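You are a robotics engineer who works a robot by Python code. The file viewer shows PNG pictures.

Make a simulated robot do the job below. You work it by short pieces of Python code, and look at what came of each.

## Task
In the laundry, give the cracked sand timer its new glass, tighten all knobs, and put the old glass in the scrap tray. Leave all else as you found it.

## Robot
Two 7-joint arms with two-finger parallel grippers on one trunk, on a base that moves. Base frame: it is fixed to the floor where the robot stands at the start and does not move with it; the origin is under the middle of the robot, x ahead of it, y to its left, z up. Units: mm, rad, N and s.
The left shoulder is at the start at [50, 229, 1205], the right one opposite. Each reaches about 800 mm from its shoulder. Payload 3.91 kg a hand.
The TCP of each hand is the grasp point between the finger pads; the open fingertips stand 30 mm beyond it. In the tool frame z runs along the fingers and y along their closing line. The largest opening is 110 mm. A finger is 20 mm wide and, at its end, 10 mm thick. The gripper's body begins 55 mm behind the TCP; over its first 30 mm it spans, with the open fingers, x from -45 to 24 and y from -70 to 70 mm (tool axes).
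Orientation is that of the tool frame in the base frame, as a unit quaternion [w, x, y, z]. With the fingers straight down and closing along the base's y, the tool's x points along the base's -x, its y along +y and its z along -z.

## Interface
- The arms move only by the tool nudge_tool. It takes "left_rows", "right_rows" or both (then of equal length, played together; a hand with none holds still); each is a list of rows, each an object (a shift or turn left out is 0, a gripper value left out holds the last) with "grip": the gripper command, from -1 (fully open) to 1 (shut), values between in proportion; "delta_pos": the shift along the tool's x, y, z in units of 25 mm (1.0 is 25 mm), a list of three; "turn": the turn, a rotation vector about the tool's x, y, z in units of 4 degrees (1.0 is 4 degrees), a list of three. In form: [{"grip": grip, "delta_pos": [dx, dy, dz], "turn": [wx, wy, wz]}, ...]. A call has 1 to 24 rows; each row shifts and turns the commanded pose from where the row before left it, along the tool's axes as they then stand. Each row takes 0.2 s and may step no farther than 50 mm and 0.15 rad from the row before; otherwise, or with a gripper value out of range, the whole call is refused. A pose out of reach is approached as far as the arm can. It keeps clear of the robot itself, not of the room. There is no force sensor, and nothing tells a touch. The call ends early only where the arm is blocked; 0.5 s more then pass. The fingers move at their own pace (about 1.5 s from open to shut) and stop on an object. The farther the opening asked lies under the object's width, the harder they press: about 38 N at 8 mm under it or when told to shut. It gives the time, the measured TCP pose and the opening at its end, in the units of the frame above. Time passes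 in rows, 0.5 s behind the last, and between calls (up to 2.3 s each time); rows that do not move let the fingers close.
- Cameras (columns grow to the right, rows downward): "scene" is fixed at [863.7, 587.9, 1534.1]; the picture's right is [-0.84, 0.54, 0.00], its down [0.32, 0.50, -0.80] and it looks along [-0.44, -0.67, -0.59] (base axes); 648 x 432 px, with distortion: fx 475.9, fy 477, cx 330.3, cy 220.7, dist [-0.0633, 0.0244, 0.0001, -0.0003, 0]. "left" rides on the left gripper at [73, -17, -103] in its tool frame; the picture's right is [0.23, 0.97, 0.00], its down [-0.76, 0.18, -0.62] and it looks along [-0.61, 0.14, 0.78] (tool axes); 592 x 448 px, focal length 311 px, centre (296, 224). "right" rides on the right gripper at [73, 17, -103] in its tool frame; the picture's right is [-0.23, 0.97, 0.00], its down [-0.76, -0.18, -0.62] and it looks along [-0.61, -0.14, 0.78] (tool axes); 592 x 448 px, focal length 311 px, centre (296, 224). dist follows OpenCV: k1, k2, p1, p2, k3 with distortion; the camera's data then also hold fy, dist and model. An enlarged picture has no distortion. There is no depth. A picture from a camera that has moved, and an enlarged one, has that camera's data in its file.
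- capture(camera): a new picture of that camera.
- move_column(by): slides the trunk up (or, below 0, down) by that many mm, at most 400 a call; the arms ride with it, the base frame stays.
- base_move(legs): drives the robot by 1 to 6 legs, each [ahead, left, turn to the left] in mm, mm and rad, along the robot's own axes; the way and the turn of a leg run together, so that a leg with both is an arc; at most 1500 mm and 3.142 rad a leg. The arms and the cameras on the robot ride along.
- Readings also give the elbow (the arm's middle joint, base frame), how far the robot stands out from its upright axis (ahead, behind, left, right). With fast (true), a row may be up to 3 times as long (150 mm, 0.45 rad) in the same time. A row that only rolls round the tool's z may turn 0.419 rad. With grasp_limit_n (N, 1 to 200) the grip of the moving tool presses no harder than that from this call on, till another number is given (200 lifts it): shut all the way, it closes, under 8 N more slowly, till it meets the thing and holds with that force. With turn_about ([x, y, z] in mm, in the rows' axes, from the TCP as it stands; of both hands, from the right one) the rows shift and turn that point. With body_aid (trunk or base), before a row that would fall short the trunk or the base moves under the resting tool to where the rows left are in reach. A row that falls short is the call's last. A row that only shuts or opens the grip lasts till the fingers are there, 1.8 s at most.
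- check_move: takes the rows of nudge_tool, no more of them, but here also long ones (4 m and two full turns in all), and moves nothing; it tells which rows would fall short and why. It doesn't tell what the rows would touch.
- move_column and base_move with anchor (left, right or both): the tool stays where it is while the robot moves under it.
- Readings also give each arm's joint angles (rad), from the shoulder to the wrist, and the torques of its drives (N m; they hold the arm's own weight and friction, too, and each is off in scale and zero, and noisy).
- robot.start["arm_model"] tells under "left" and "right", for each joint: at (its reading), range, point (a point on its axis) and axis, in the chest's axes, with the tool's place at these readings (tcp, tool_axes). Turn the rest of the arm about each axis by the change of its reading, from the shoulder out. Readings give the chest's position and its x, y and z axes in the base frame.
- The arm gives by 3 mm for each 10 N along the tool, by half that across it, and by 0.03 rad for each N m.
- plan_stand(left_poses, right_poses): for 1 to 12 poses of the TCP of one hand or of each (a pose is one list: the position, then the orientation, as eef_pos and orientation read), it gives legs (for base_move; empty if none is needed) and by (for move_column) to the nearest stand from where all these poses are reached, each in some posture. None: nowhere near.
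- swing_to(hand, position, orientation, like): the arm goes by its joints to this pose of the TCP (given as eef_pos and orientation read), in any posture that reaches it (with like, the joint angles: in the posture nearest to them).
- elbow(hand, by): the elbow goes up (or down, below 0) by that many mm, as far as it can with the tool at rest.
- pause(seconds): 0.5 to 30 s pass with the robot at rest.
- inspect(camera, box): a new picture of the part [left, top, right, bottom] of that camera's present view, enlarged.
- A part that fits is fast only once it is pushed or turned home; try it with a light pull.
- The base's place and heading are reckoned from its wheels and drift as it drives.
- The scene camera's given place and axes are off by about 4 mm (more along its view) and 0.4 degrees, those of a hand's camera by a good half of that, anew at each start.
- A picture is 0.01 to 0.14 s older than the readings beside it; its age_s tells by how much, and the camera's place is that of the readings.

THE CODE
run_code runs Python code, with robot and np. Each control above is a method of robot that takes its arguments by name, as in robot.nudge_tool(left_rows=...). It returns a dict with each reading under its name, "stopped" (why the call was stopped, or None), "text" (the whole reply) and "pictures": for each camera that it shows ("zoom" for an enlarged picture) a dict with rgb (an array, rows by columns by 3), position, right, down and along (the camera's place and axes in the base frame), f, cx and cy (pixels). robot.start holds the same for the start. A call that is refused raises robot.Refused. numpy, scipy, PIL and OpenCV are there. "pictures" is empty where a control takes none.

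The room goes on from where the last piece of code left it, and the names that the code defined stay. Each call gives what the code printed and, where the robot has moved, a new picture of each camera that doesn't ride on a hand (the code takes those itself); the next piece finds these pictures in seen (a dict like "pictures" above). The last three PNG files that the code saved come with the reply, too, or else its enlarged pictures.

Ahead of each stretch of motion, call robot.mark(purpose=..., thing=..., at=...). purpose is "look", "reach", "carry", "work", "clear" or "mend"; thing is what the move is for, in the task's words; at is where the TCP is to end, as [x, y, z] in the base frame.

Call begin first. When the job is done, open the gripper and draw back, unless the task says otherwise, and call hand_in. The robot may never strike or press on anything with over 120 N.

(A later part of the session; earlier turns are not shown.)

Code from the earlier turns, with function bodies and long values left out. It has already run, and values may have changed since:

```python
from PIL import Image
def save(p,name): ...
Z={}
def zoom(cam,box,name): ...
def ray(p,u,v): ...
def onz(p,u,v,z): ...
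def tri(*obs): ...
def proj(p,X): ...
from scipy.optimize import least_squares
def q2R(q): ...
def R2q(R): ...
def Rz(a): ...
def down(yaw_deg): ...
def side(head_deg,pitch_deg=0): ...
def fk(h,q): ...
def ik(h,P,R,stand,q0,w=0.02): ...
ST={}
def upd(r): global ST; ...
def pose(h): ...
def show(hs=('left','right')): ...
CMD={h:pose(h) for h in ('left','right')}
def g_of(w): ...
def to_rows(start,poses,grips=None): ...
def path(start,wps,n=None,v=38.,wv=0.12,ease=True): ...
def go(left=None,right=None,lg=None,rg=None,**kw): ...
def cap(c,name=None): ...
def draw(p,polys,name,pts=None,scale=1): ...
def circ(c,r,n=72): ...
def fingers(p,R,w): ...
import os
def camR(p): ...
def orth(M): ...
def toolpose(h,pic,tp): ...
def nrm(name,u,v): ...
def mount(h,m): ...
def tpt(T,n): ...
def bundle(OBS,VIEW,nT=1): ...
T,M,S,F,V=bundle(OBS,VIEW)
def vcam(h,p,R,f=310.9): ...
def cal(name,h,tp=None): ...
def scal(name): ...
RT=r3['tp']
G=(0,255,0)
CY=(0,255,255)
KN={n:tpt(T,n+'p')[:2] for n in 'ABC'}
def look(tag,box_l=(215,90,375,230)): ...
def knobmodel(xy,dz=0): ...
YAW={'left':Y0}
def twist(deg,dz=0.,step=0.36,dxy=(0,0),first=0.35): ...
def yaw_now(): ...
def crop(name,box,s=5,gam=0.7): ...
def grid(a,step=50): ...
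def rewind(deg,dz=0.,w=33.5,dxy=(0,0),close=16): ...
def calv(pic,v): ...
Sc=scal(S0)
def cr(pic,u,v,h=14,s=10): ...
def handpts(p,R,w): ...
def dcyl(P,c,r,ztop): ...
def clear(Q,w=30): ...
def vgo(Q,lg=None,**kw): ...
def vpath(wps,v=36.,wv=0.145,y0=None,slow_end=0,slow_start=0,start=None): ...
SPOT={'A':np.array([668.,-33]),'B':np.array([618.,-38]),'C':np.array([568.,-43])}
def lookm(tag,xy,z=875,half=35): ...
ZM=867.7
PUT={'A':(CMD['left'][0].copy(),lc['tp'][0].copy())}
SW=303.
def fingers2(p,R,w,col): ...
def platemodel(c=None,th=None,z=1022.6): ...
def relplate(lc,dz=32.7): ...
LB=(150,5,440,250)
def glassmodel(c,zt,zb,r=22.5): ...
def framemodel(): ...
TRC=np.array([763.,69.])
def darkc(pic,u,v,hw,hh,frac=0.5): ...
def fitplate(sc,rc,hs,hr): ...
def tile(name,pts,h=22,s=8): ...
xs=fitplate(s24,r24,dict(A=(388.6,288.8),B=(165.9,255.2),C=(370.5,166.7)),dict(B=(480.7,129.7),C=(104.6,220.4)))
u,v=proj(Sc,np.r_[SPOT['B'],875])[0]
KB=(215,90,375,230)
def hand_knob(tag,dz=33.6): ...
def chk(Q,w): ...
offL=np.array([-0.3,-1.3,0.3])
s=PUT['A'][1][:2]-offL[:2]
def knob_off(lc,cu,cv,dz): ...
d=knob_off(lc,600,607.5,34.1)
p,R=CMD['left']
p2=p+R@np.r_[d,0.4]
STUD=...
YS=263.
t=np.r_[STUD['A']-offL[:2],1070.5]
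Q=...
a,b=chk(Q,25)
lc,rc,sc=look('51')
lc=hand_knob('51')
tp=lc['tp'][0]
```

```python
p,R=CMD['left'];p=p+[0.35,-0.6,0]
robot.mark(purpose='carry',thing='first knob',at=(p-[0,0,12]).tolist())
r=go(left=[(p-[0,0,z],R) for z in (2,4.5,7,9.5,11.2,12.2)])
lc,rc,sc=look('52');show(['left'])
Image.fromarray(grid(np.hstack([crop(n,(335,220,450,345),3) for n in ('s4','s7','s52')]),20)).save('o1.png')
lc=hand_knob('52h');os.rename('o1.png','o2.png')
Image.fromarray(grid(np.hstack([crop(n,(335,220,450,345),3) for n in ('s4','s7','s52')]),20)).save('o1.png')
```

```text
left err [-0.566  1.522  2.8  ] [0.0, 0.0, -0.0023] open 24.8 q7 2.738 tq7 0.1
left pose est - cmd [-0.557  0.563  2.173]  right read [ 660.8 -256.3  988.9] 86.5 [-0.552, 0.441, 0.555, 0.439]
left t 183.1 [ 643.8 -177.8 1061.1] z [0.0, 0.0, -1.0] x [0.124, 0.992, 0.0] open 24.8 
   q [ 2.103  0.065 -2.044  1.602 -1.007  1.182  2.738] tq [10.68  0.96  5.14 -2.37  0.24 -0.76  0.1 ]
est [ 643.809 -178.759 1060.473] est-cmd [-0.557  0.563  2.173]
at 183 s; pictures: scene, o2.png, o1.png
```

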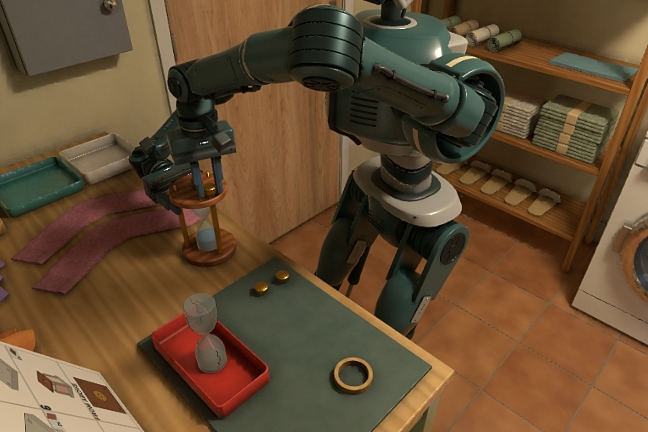

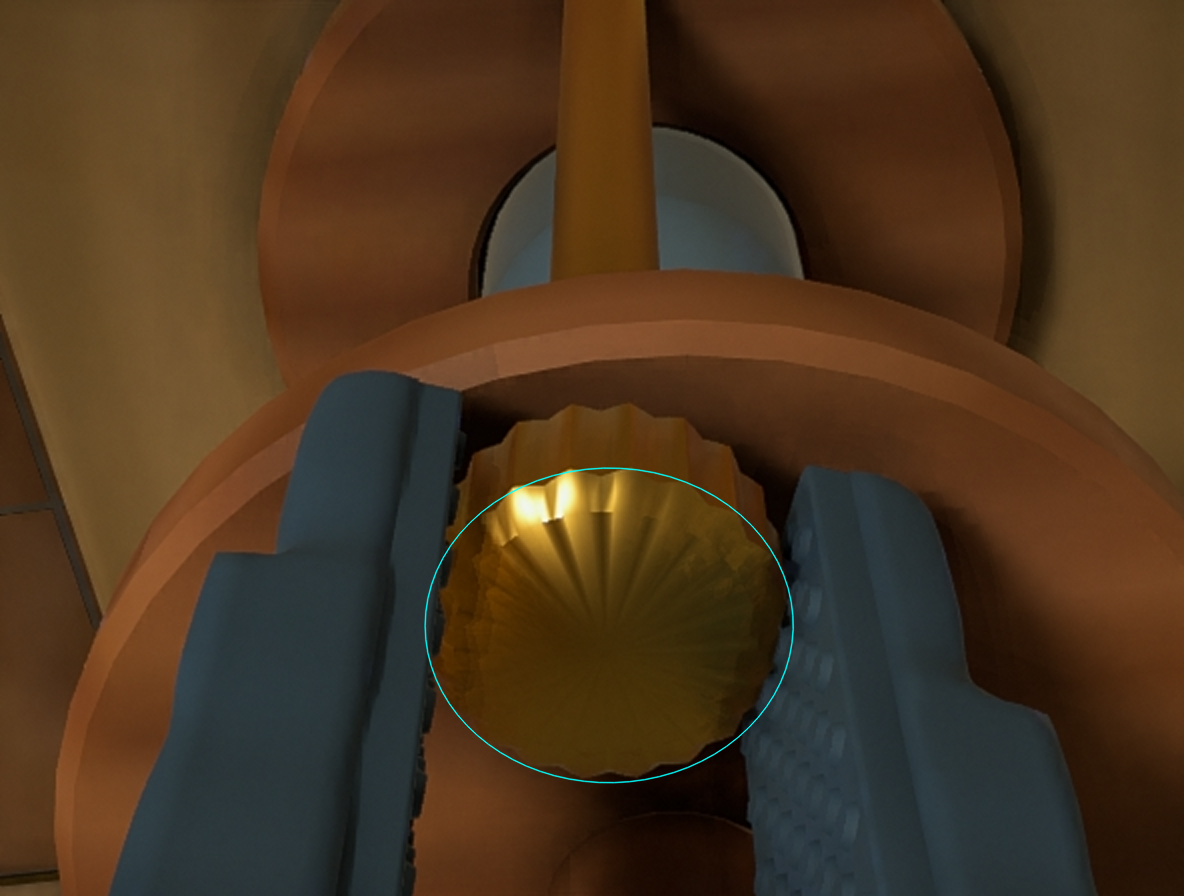

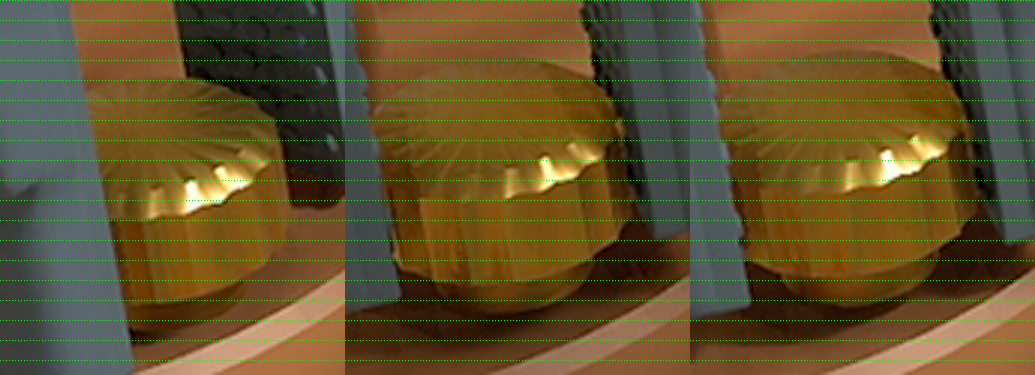

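```python
robot.mark(purpose='work',thing='tighten first knob',at=(CMD['left'][0]-[0,0,3]).tolist())
r=go(left=twist(-SW,-1.0))
YAW['left']-=SW
lc,rc,sc=look('53');show(['left'])
Image.fromarray(grid(np.hstack([crop(n,(335,220,450,345),3) for n in ('s4','s52','s53')]),20)).save('o1.png')
Image.fromarray(grid(np.hstack([crop(n,(240,35,370,145),3) for n in ('r4','r52','r53')]),20)).save('o2.png')
```

```text
left err [-1.066  0.822  0.6  ] [0.0044, 0.0005, -0.0061] open 24.8 q7 -2.414 tq7 -0.02
left pose est - cmd [-0.753 -0.168  1.224]  right read [ 660.8 -256.3  988.8] 86.5 [-0.552, 0.441, 0.554, 0.44]
left t 186.7 [ 643.3 -178.5 1057.9] z [-0.0, 0.004, -1.0] x [-0.762, 0.647, 0.003] open 24.8 
   q [ 1.73   0.159 -1.613  1.599 -1.414  1.555 -2.414] tq [10.63  0.9   5.12 -1.29 -0.22 -0.39 -0.02]
at 187 s; pictures: scene, o1.png, o2.png
```

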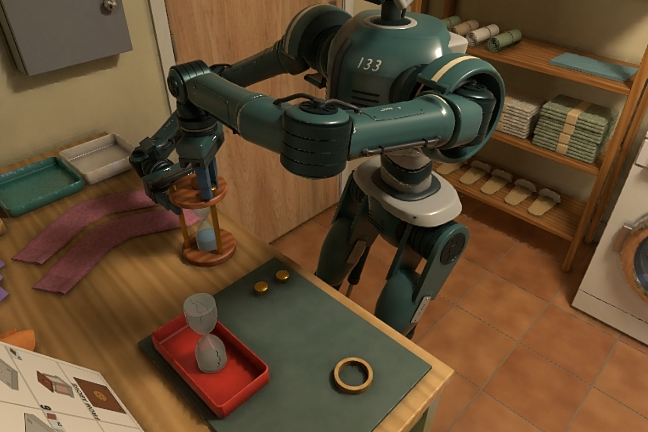

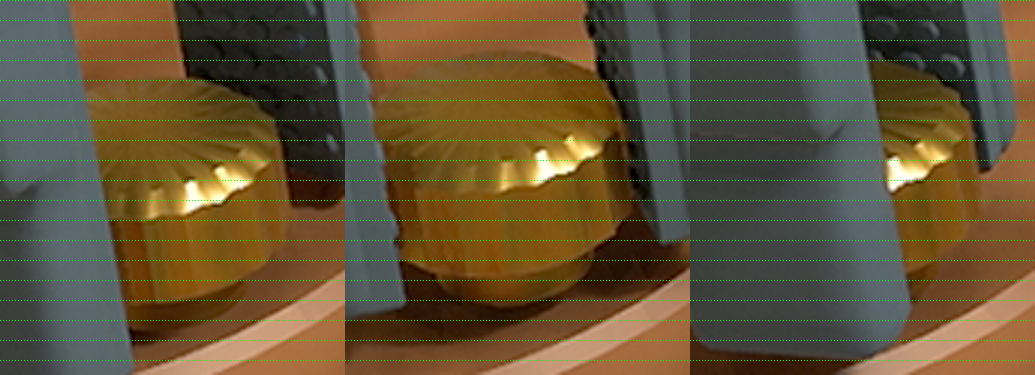

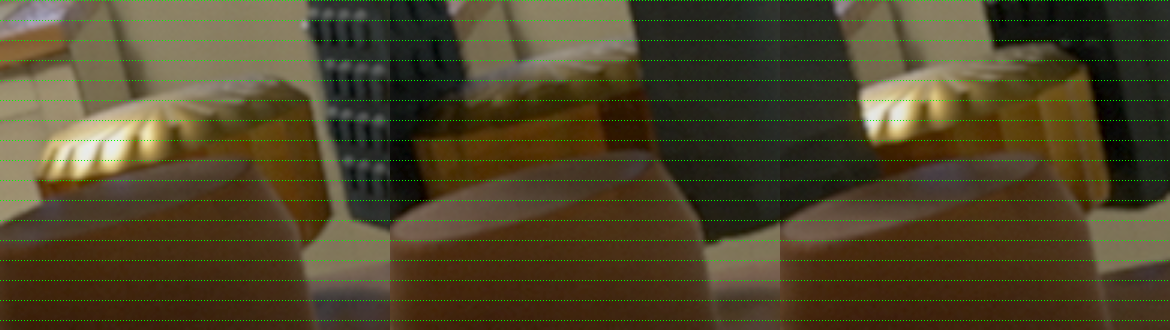

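```python
r=rewind(SW,0.2,dxy=(0.3,-0.5));look('54')
r=go(left=twist(-SW,-0.9));look('55')
r=rewind(SW,0.0);look('56')
r=go(left=twist(-SW,-0.9));lc,rc,sc=look('57')
show()
Image.fromarray(grid(np.hstack([crop(n,(335,220,450,345),3) for n in ('s4','s54','s56')]),20)).save('o1.png')
Image.fromarray(grid(np.hstack([crop(n,(240,35,370,145),3) for n in ('r4','r55','r57')]),20)).save('o2.png')
draw(lc,[(circ(lc['tp'][0]-[0,0,33.6-16.7],13.2),CY)],'o3')
```

```text
left err [-0.866  0.322 -0.4  ] [-0.0002, -0.0028, 0.0033] open 24.8 q7 2.761 tq7 -0.05
left pose est - cmd [-0.919 -0.684 -0.401]  right read [ 660.8 -256.4  988.8] 86.5 [-0.553, 0.44, 0.554, 0.439]
  left err [-0.466  0.222 -0.8  ] [0.0038, -0.0014, -0.0023] open 24.7 q7 -2.403 tq7 -0.04
left pose est - cmd [-0.337 -0.34  -0.528]  right read [ 660.8 -256.4  988.8] 86.5 [-0.553, 0.44, 0.555, 0.439]
  left err [-0.566 -0.078 -1.3  ] [-0.0002, -0.0028, 0.0033] open 24.9 q7 2.768 tq7 -0.05
left pose est - cmd [-0.981 -0.945 -0.626]  right read [ 660.9 -256.4  988.8] 86.5 [-0.554, 0.44, 0.555, 0.439]
  left err [-1.266  0.522 -1.2  ] [0.0012, -0.0026, 0.0002] open 24.6 q7 -2.403 tq7 -0.03
left pose est - cmd [-0.553 -0.461 -0.283]  right read [ 660.9 -256.3  988.8] 86.5 [-0.553, 0.44, 0.554, 0.44]
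left t 202.5 [ 643.4 -179.3 1054.5] z [0.003, 0.001, -1.0] x [-0.766, 0.643, -0.001] open 24.6 
   q [ 1.71   0.162 -1.6    1.602 -1.436  1.56  -2.403] tq [11.78  1.51  6.11 -0.66 -0.06 -0.02 -0.03]
right t 202.5 [ 660.9 -256.3  988.8] z [-0.226, 0.974, -0.001] x [-0.001, 0.001, 1.0] open 86.5 
   q [ 0.918  0.84  -1.292  1.459 -0.3    1.197 -1.85 ] tq [12.79  3.78  6.68  2.73  0.95  0.16 -0.13]
at 202 s; pictures: scene, o1.png, o2.png, o3.png
```

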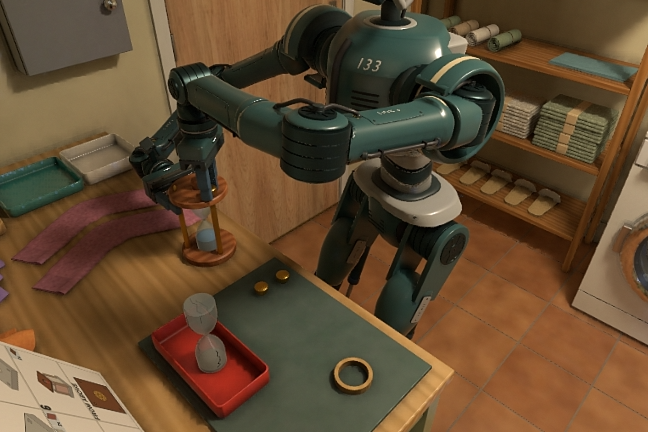

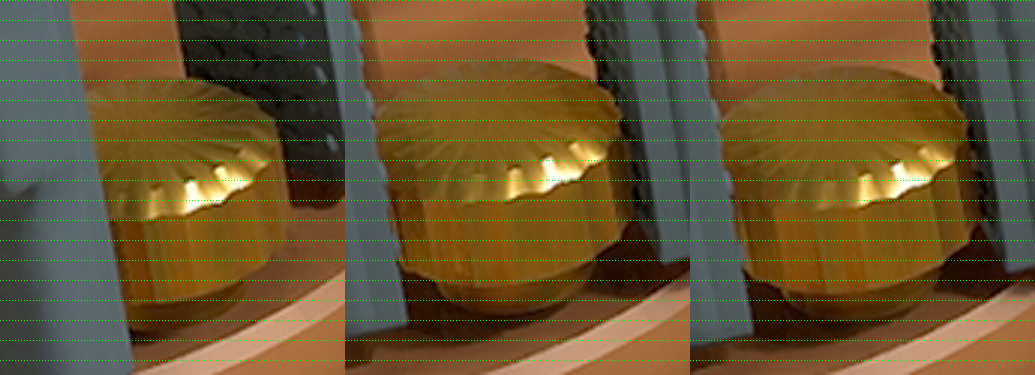

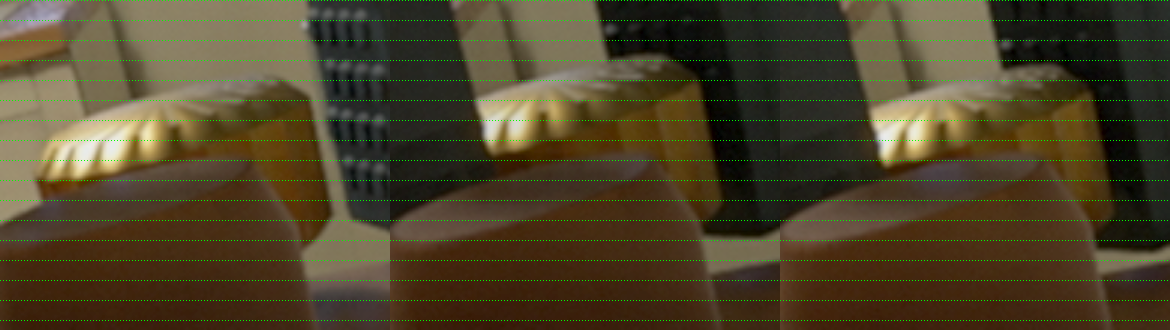

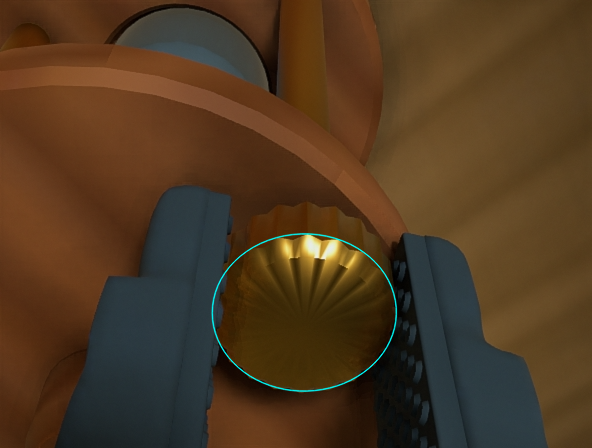

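```python
def ridge(tag):
    Z['k'+tag]=robot.inspect(camera='left',box=[262,138,332,218])['pictures']['zoom']
def tq(): 
    return ST['left_joint torques'][6]
r=rewind(SW,0.8);ridge('a0')
turned=0
r=go(left=twist(-170,-0.5));turned+=170;ridge('a1');print(turned,tq(),ST['right_orientation'])
r=go(left=twist(-30,0,step=0.2));turned+=30;ridge('a2');print(turned,tq(),ST['right_orientation'])
lc,rc,sc=look('58');show()
Image.fromarray(np.hstack([crop('k'+n,(100,0,490,448),1) for n in ('a0','a1','a2')])).save('o1.png')
Image.fromarray(grid(np.hstack([crop(n,(335,220,450,345),3) for n in ('s4','s56','s58')]),20)).save('o2.png')
```

```text
left err [-0.766 -0.578 -0.1  ] [-0.0002, -0.0028, 0.009] open 25.1 q7 2.773 tq7 -0.04
  left err [-1.466  1.622  0.8  ] [0.0015, -0.0014, -0.0015] open 25.1 q7 -0.101 tq7 -0.11
170 -0.11 [-0.553, 0.44, 0.554, 0.44]
  left err [-1.366 -0.278 -0.2  ] [-0.0048, 0.0041, 0.0032] open 25.0 q7 -0.616 tq7 -0.16
200 -0.16 [-0.553, 0.441, 0.553, 0.44]
left pose est - cmd [-0.995 -0.684 -0.376]  right read [ 660.9 -256.4  988.8] 86.5 [-0.553, 0.441, 0.553, 0.44]
left t 210.5 [ 643.3 -180.1 1055.8] z [-0.004, -0.005, -1.0] x [-0.451, -0.892, 0.006] open 25.0 
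   q [ 1.782  0.157 -1.684  1.6   -1.361  1.485 -0.616] tq [11.96  1.75  6.14 -1.02 -0.05 -0.05 -0.16]
right t 210.5 [ 660.9 -256.4  988.8] z [-0.224, 0.975, -0.001] x [0.001, 0.001, 1.0] open 86.5 
   q [ 0.916  0.841 -1.29   1.459 -0.3    1.194 -1.854] tq [13.23  2.7   6.48  2.39  0.81  0.53 -0.05]
at 210 s; pictures: scene, o1.png, o2.png
```

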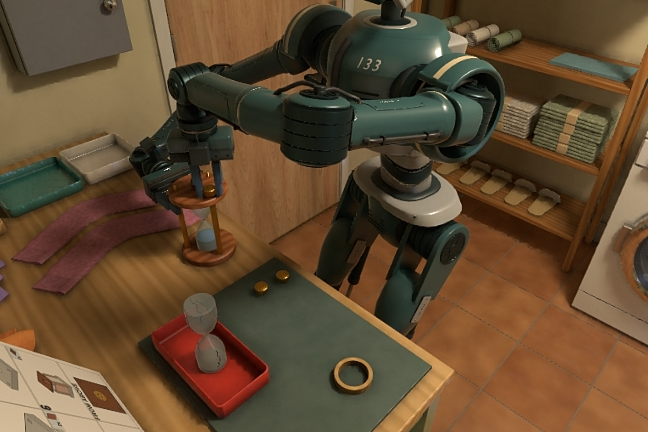

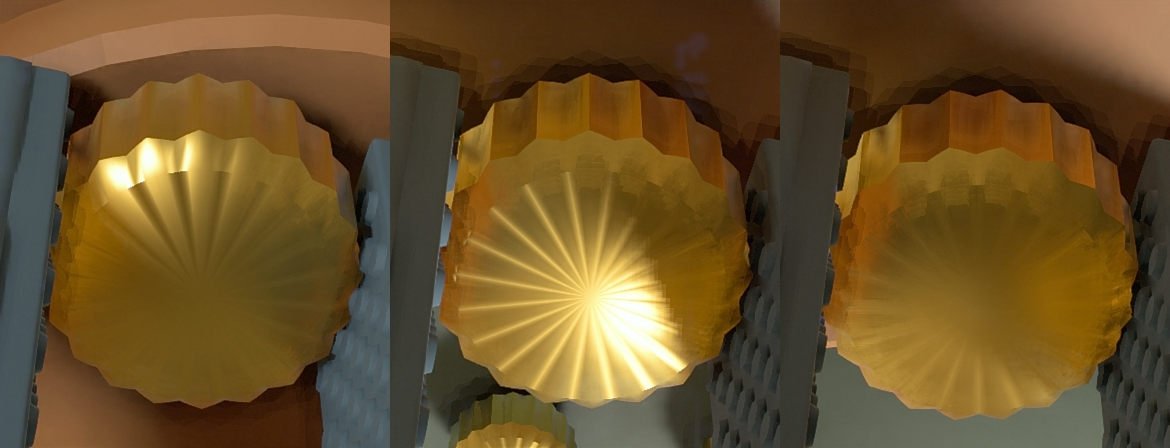

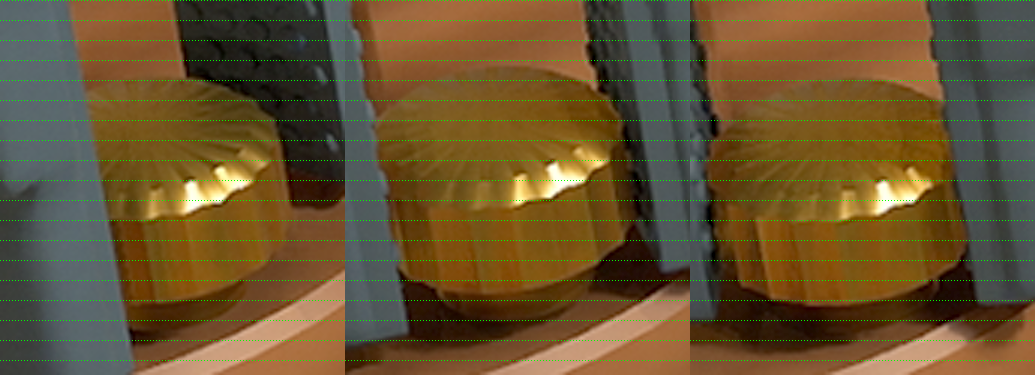

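```python
def sknob(tag,n):
    u,v=proj(Sc,np.r_[STUD[n],1034])[0]
    Z['q'+tag]=robot.inspect(camera='scene',box=[int(u)-18,int(v)-12,int(u)+18,int(v)+12])['pictures']['zoom']
sknob('a2','A')
r=go(left=twist(-27,0,step=0.2));turned+=27;ridge('a3');sknob('a3','A');print(turned,tq(),ST['right_orientation'])
YAW['left']=YS-turned
Image.fromarray(np.hstack([crop('k'+n,(100,0,490,448),1) for n in ('a2','a3')])).save('o1.png')
Image.fromarray(np.vstack([crop('q'+n,(120,90,530,360),2) for n in ('a2','a3')])).save('o2.png')
show()
```

```text
left err [-1.766 -0.478 -0.1  ] [-0.0019, -0.0006, 0.0127] open 24.7 q7 -1.075 tq7 -0.27
227 -0.27 [-0.551, 0.443, 0.552, 0.441]
left t 211.6 [ 642.9 -180.3 1055.9] z [0.001, -0.002, -1.0] x [-0.802, -0.598, 0.001] open 24.7 
   q [ 1.773  0.159 -1.67   1.602 -1.372  1.496 -1.075] tq [12.42  0.55  6.19 -0.76 -0.04 -0.07 -0.27]
right t 211.6 [ 660.9 -256.5  988.8] z [-0.218, 0.976, -0.003] x [0.001, 0.003, 1.0] open 86.5 
   q [ 0.916  0.843 -1.29   1.466 -0.298  1.189 -1.852] tq [12.82  3.55  6.66  3.01  0.83  0.38 -0.08]
at 212 s; pictures: scene, o1.png, o2.png
```

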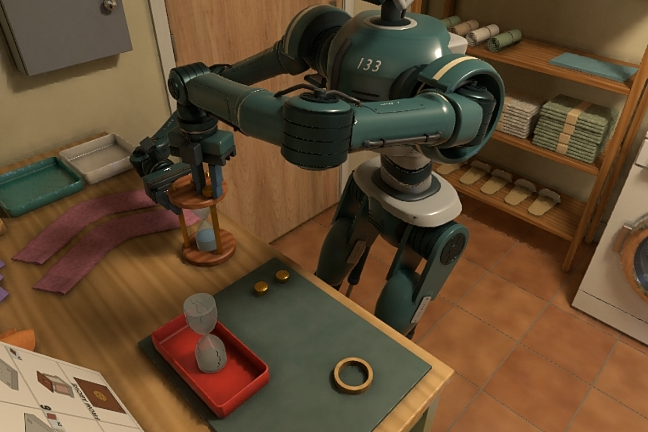

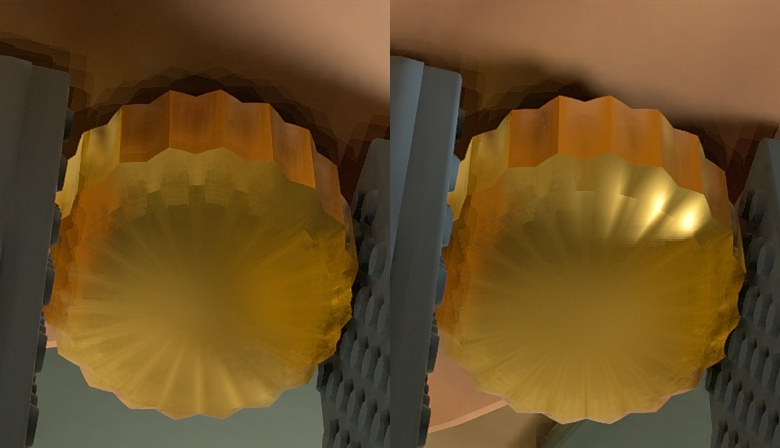

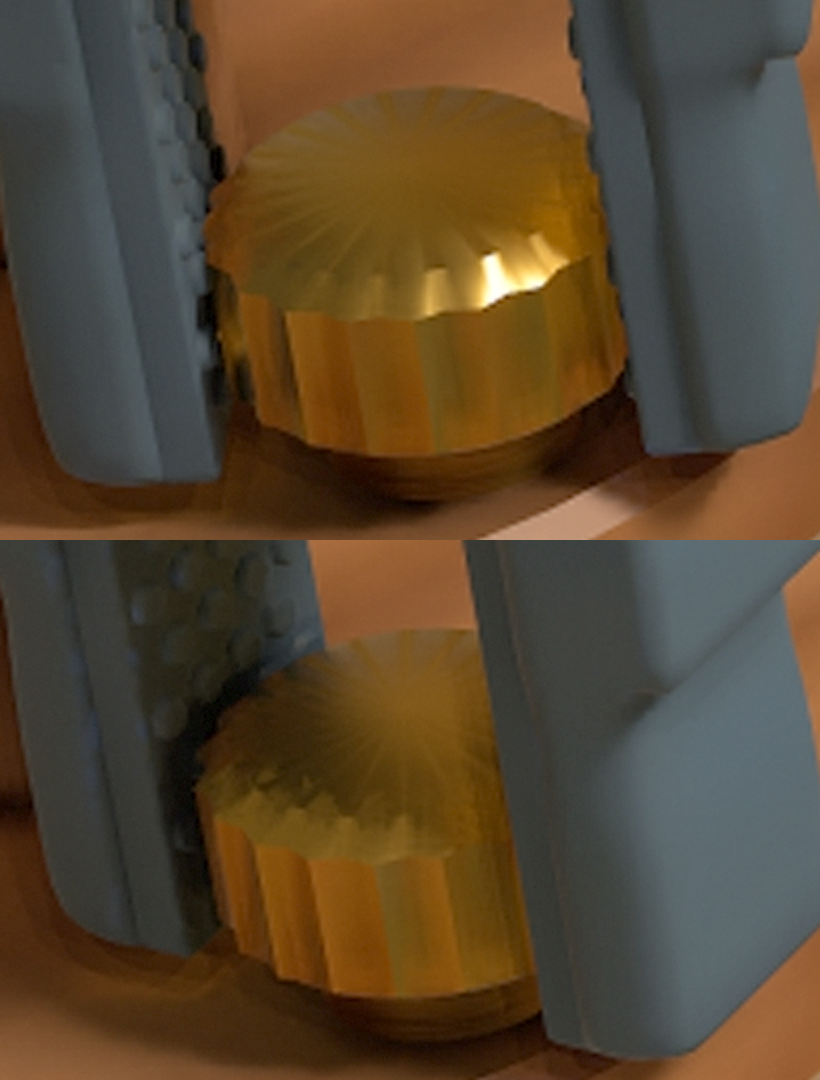

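```python
r=go(left=twist(-24,0,step=0.2));turned+=24;ridge('a4');sknob('a4','A');print(turned,tq(),ST['right_orientation'])
YAW['left']=YS-turned
Image.fromarray(np.hstack([crop('k'+n,(100,0,490,448),1) for n in ('a3','a4')])).save('o1.png')
Image.fromarray(np.vstack([crop('q'+n,(120,90,530,360),2) for n in ('a3','a4')])).save('o2.png')
show()
```

```text
left err [-0.866  0.122  0.7  ] [-0.0004, 0.004, 0.007] open 24.9 q7 -1.497 tq7 -0.25
251 -0.25 [-0.551, 0.443, 0.552, 0.442]
left t 212.8 [ 643.8 -179.7 1056.7] z [-0.004, -0.0, -1.0] x [-0.977, -0.215, 0.004] open 24.9 
   q [ 1.749  0.161 -1.644  1.602 -1.393  1.522 -1.497] tq [11.91  1.27  6.32 -0.95 -0.03 -0.04 -0.25]
right t 212.8 [ 660.9 -256.5  988.8] z [-0.217, 0.976, -0.002] x [-0.0, 0.002, 1.0] open 86.5 
   q [ 0.916  0.845 -1.29   1.466 -0.298  1.189 -1.852] tq [12.9   2.85  6.7   2.7   0.84  0.53 -0.1 ]
at 213 s; pictures: scene, o1.png, o2.png
```

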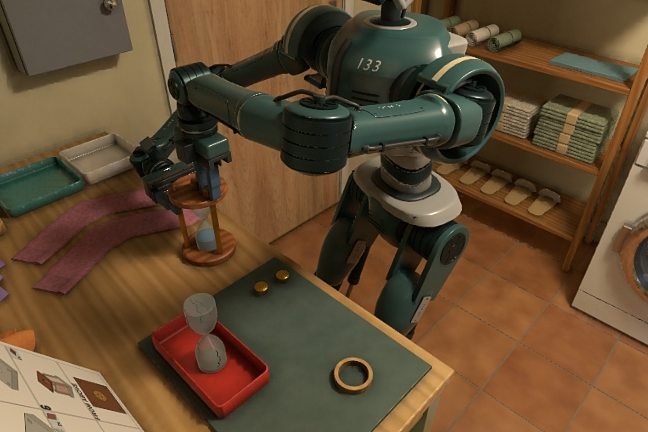

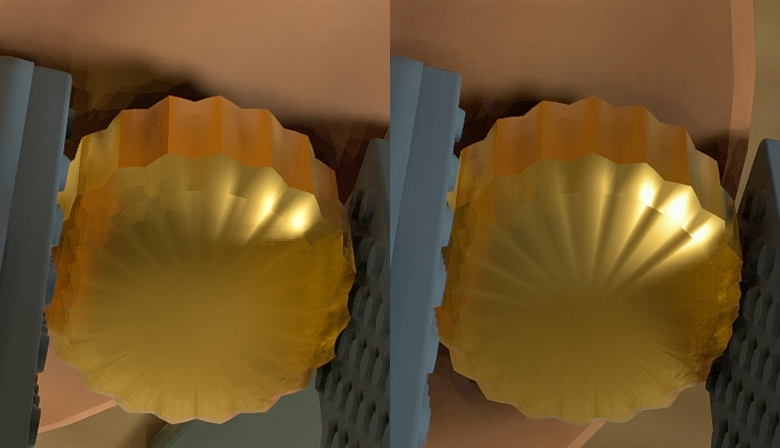

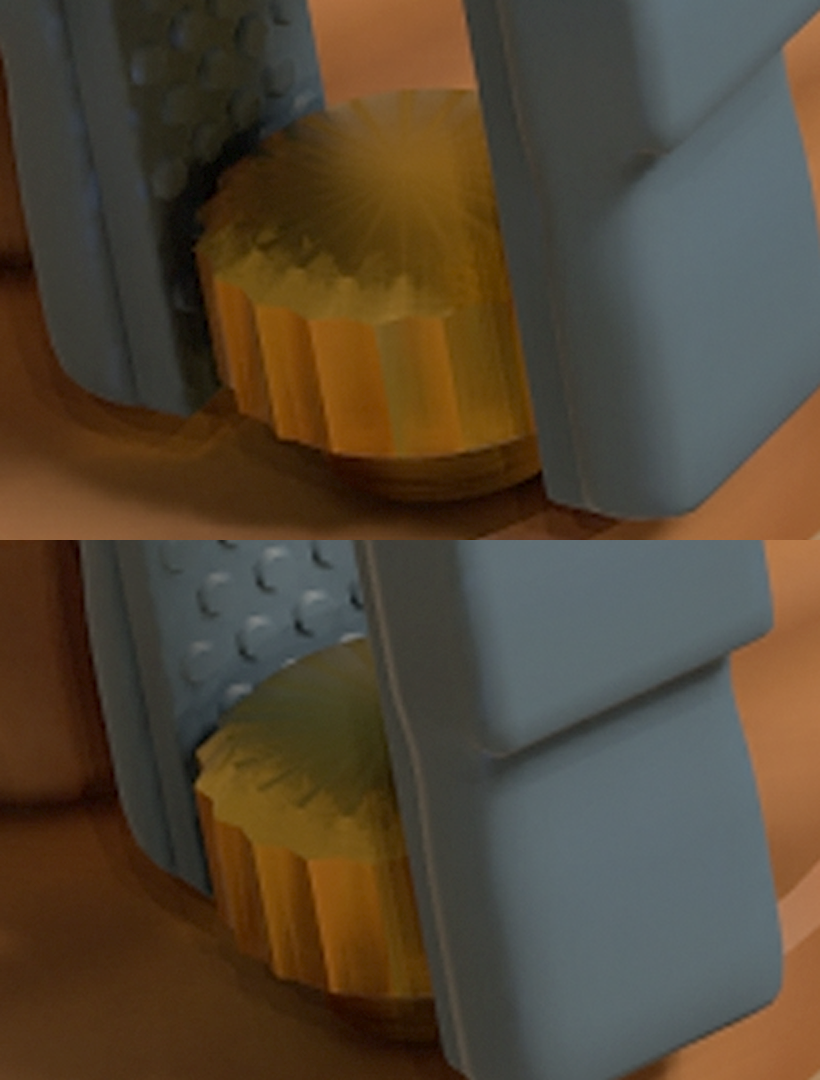

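```python
def fetch(n,name,tag,yk=140.):
    p,R=CMD['left'];y=YAW['left']
    robot.mark(purpose='clear',thing='knob',at=(p+[0,0,25]).tolist())
    go(left=[(p,R)],lg=34)
    s=PUT[n][1][:2]-offL[:2]
    f=lambda a:y+(yk-y)*a
    Q=vpath([(p[0],p[1],1082,f(.08)),(.7*p[0]+.3*s[0],p[1]+55,1093,f(.35)),(.2*p[0]+.8*s[0],-65,1055,f(.68)),(s[0],s[1]-1,980,f(.9)),(s[0],s[1],922,yk),(s[0],s[1],900.9,yk)],slow_start=2,slow_end=2.2)
    a,b=chk(Q,36);assert min(b)>20 and min(a[3:])>12
    robot.mark(purpose='reach',thing=name,at=Q[-1,:3].tolist())
    vgo(Q,lg=[34,34]+[36]*(len(Q)-2))
    return hand_knob(tag)
offL=np.array([-0.5,-1.2,0.5])
lc=fetch('B','second knob','59')
Z['s59']=robot.inspect(camera='scene',box=[150,145,250,215])['pictures']['zoom'];save(Z['s59'],'o2.png')
Z['r59']=robot.inspect(camera='right',box=[110,0,430,225])['pictures']['zoom'];save(Z['r59'],'o3.png')
```

```text
left err [-0.866  0.222  0.7  ] [-0.0004, 0.004, 0.007] open 33.7 q7 -1.496 tq7 -0.02
20 timer [0, 7, 12, 16, 19, 21, 28, 38, 50, 64, 79, 91, 82, 66, 53, 50, 60, 64, 64, 64] old glass [202, 211, 216, 218, 218, 210, 203, 190, 176, 163, 147, 133, 119, 106, 95, 86, 81, 81, 81, 81]
  left err [-0.91  -1.504  0.7  ] [-0.0024, 0.0051, -0.0023] open 35.8 q7 0.696 tq7 0.03
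est [617.866 -37.636 901.108] est-cmd [-1.643 -1.139  0.208]
at 218 s; pictures: scene, o1.png, o2.png, o3.png
```

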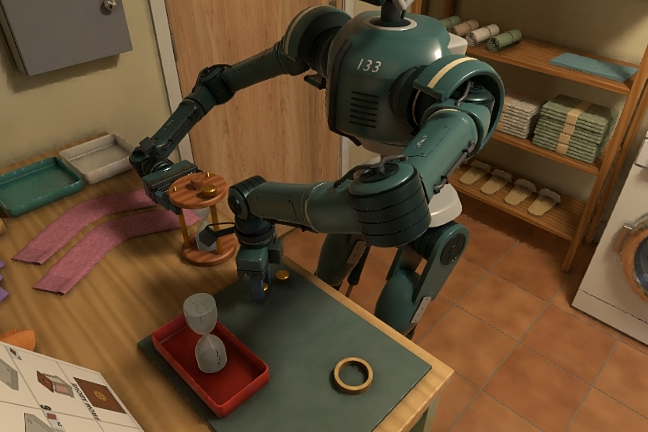

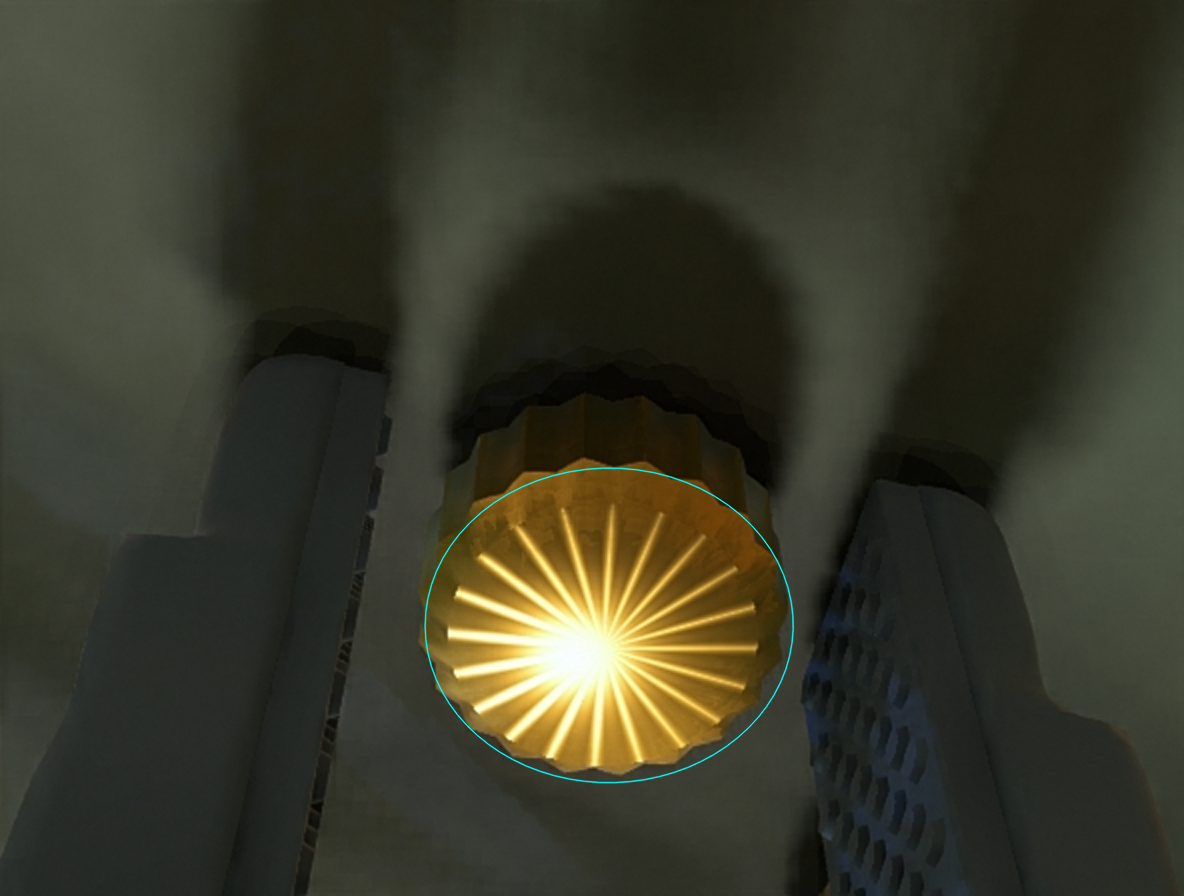

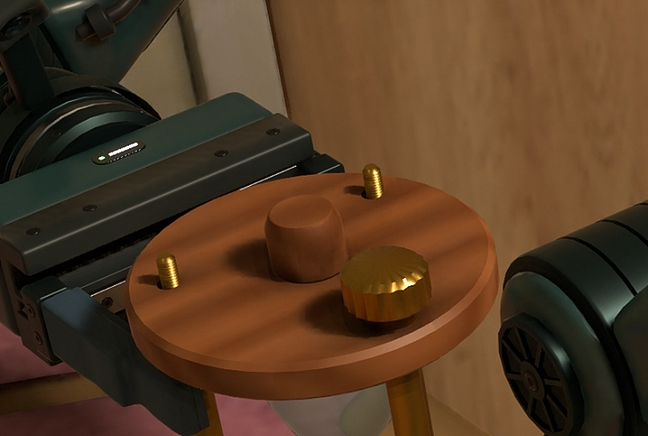

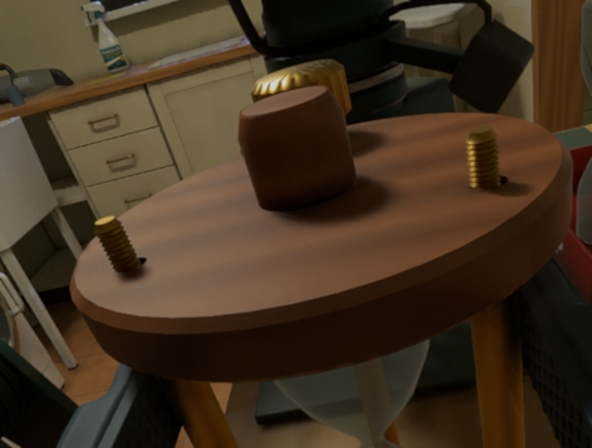

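```python
def bring(n,name,tag,cu,cv,dz):
    lc=cal('l'+tag,'left');d=knob_off(lc,cu,cv,dz);print(d)
    p,R=CMD['left'];p2=p+R@np.r_[d,0];y=YAW['left']
    robot.mark(purpose='carry',thing=name,at=np.r_[STUD[n],1060].tolist())
    go(left=[(p2,R),(p2,R)],lg=[None,16])
    t=np.r_[STUD[n]-offL[:2],1070.]
    f=lambda a:y+(YS-y)*a
    Q=vpath([(p2[0],p2[1],930,f(.04)),(.93*p2[0]+.07*t[0],p2[1]-14,1020,f(.3)),(.6*p2[0]+.4*t[0],-120,1091,f(.6)),(t[0],t[1],1089,f(.95)),(t[0],t[1],t[2],YS)],slow_start=1.6,slow_end=2)
    a,b=chk(Q,25);assert min(b)>20 and min(a[:-3])>12
    vgo(Q)
    lc,rc,sc=look(tag+'h');lc=hand_knob(tag+'h')
    u,v=proj(Sc,np.r_[STUD[n],1040])[0]
    Z['s'+tag+'b']=robot.inspect(camera='scene',box=[int(u)-27,int(v)-18,int(u)+27,int(v)+18])['pictures']['zoom']
    tp=lc['tp'][0]
    pl=[(circ(np.r_[STUD[n],1032.2],2.2),G),(circ(tp-[0,0,34],8),CY),(circ(tp-[0,0,34-16.7],13),CY)]
    draw(scal('s'+tag+'b'),pl,'o2',scale=2);draw(rc,pl,'o3',scale=2)
    return lc,rc
lc,rc=bring('B','second knob','59',603,616,33.6)
```

```text
[ 0.68 -0.61]
  left err [-1.523 -0.234  0.2  ] [-0.0024, 0.0051, -0.0023] open 24.3 q7 0.689 tq7 0.03
19 timer [67, 69, 63, 56, 50, 53, 62, 69, 56, 40, 27, 19, 19, 18, 18, 17, 15, 5, 0] old glass [80, 79, 80, 85, 97, 111, 124, 142, 158, 172, 185, 193, 205, 220, 235, 246, 246, 240, 235]
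  left err [-1.147 -0.436  0.1  ] [0.0043, 0.0012, 0.0018] open 24.3 q7 2.655 tq7 -0.02
left pose est - cmd [-1.153 -0.769 -0.329]  right read [ 661.  -256.4  988.8] 86.5 [-0.553, 0.441, 0.554, 0.44]
est [ 694.993 -235.133 1069.671] est-cmd [-1.153 -0.769 -0.329]
at 223 s; pictures: scene, o1.png, o2.png, o3.png
```

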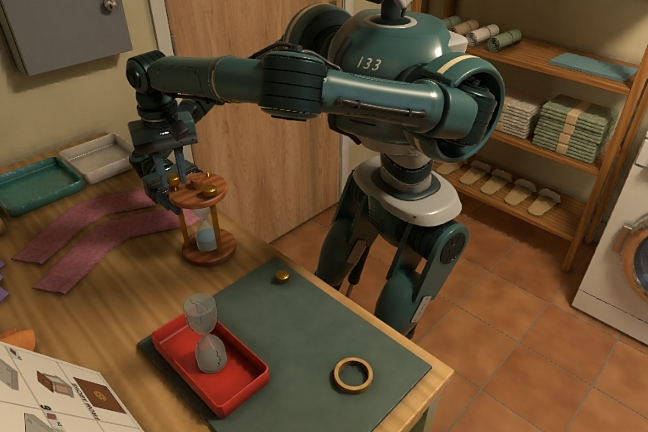

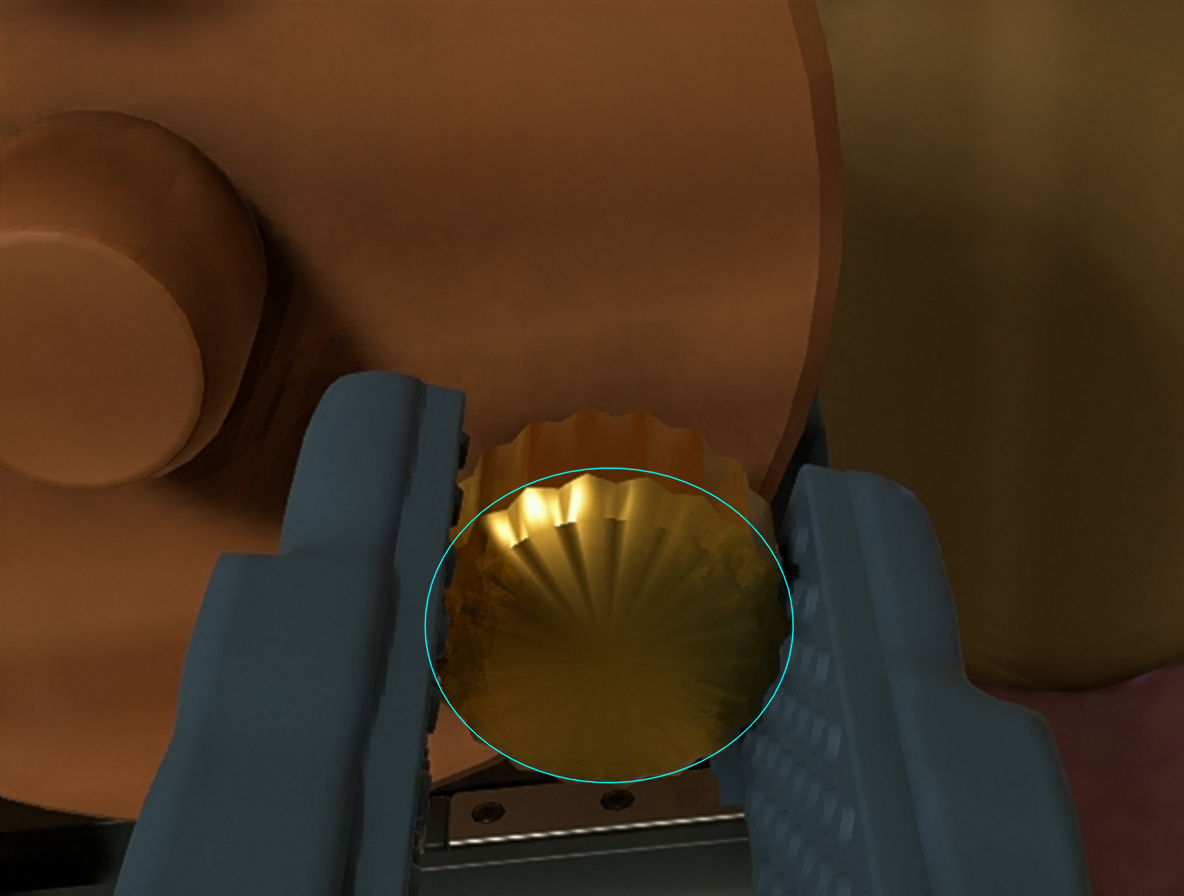

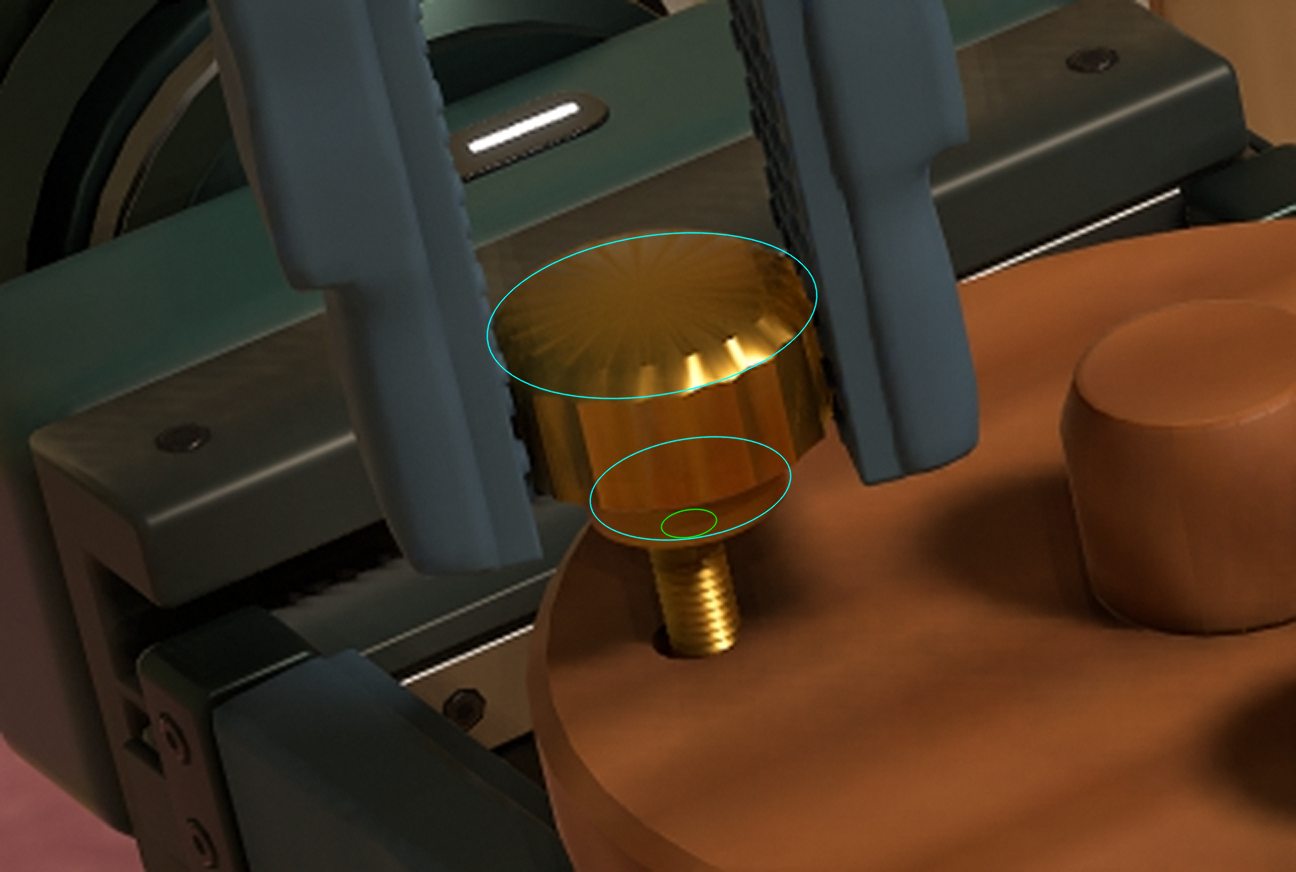

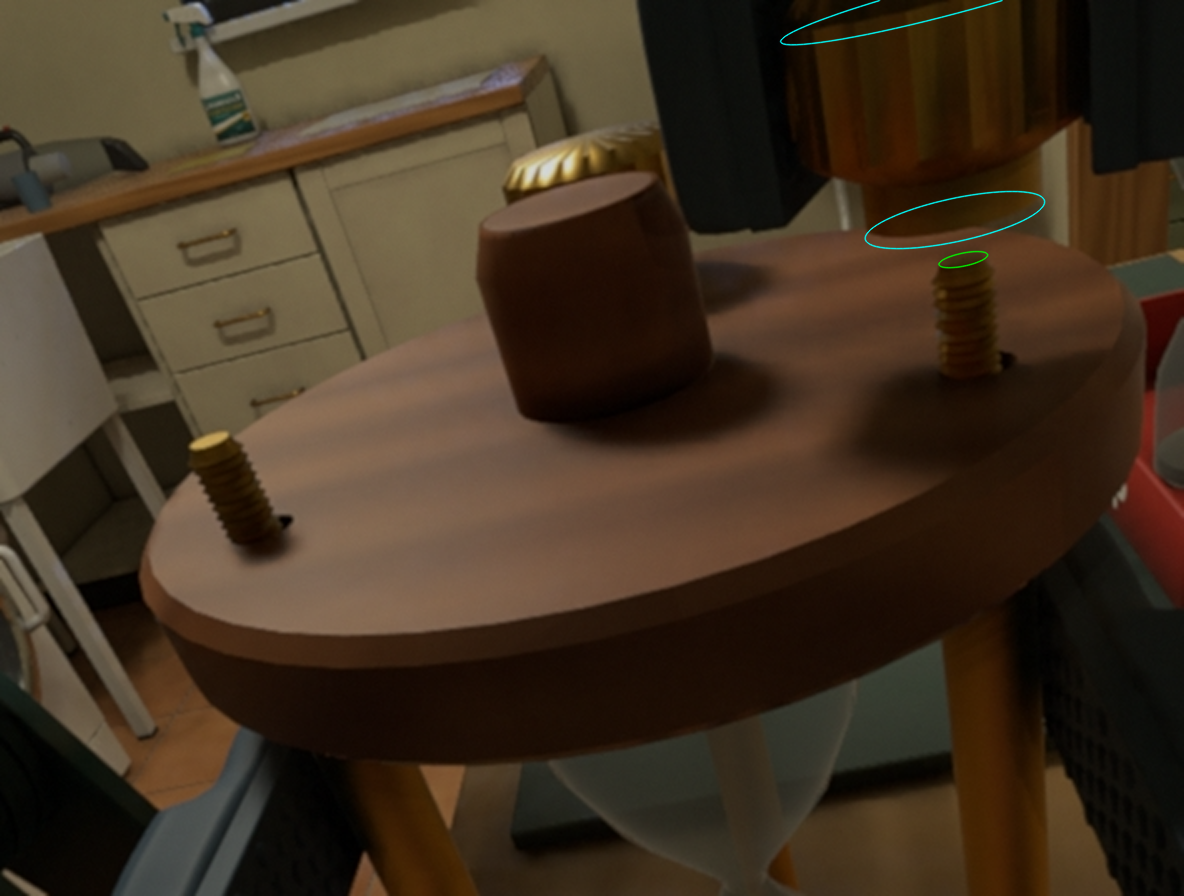

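```python
def fit_circle_pts(pic,pts,r,z=None,x0=None):
    def f(x):
        zz=x[2] if z is None else z
        return [np.linalg.norm(onz(pic,u,v,zz)[:2]-x[:2])-r for u,v in pts]
    s=least_squares(f,x0);return s.x,np.round(s.fun,2)
lc=cal('l59h','left');l16=Z['l16c']
Image.fromarray(np.hstack([crop('l16',(0,0,592,448),1),crop('l59h',(0,0,592,448),1)])).save('o1.png')
print('now',fit_circle_pts(lc,[(20,115.5),(75,132),(101.5,190),(80,238),(40,243.5)],9.6,1041.6,[654,-222]),lc['tp'][0])
print('then',fit_circle_pts(l16,[(10,123),(62,140),(88,195),(70,243),(30,252)],9.6,1041.6,[654,-222]),l16['tp'][0])
Z['r59x']=robot.inspect(camera='right',box=[310,20,410,110])['pictures']['zoom'];rx=cal('r59x','right',RT)
tp=lc['tp'][0]
pl=[(circ(np.r_[STUD['B'],1032.2],2.2),G),(circ(tp-[0,0,34],8),CY),(circ(tp-[0,0,34-6],13),CY)]
q=dict(rx);q['rgb']=(255*(rx['rgb']/255.)**0.5).astype(np.uint8);draw(q,pl,'o2',scale=2)
```

```text
now (array([ 655.238, -223.756]), array([ 0.21,  0.31, -0.41,  0.46,  0.1 ])) [ 694.993 -235.133 1069.671]
then (array([ 655.569, -223.076]), array([-0.08,  0.29, -0.36,  0.28, -0.07])) [ 696.217 -235.757 1064.566]
at 223 s; pictures: o1.png, o2.png
```

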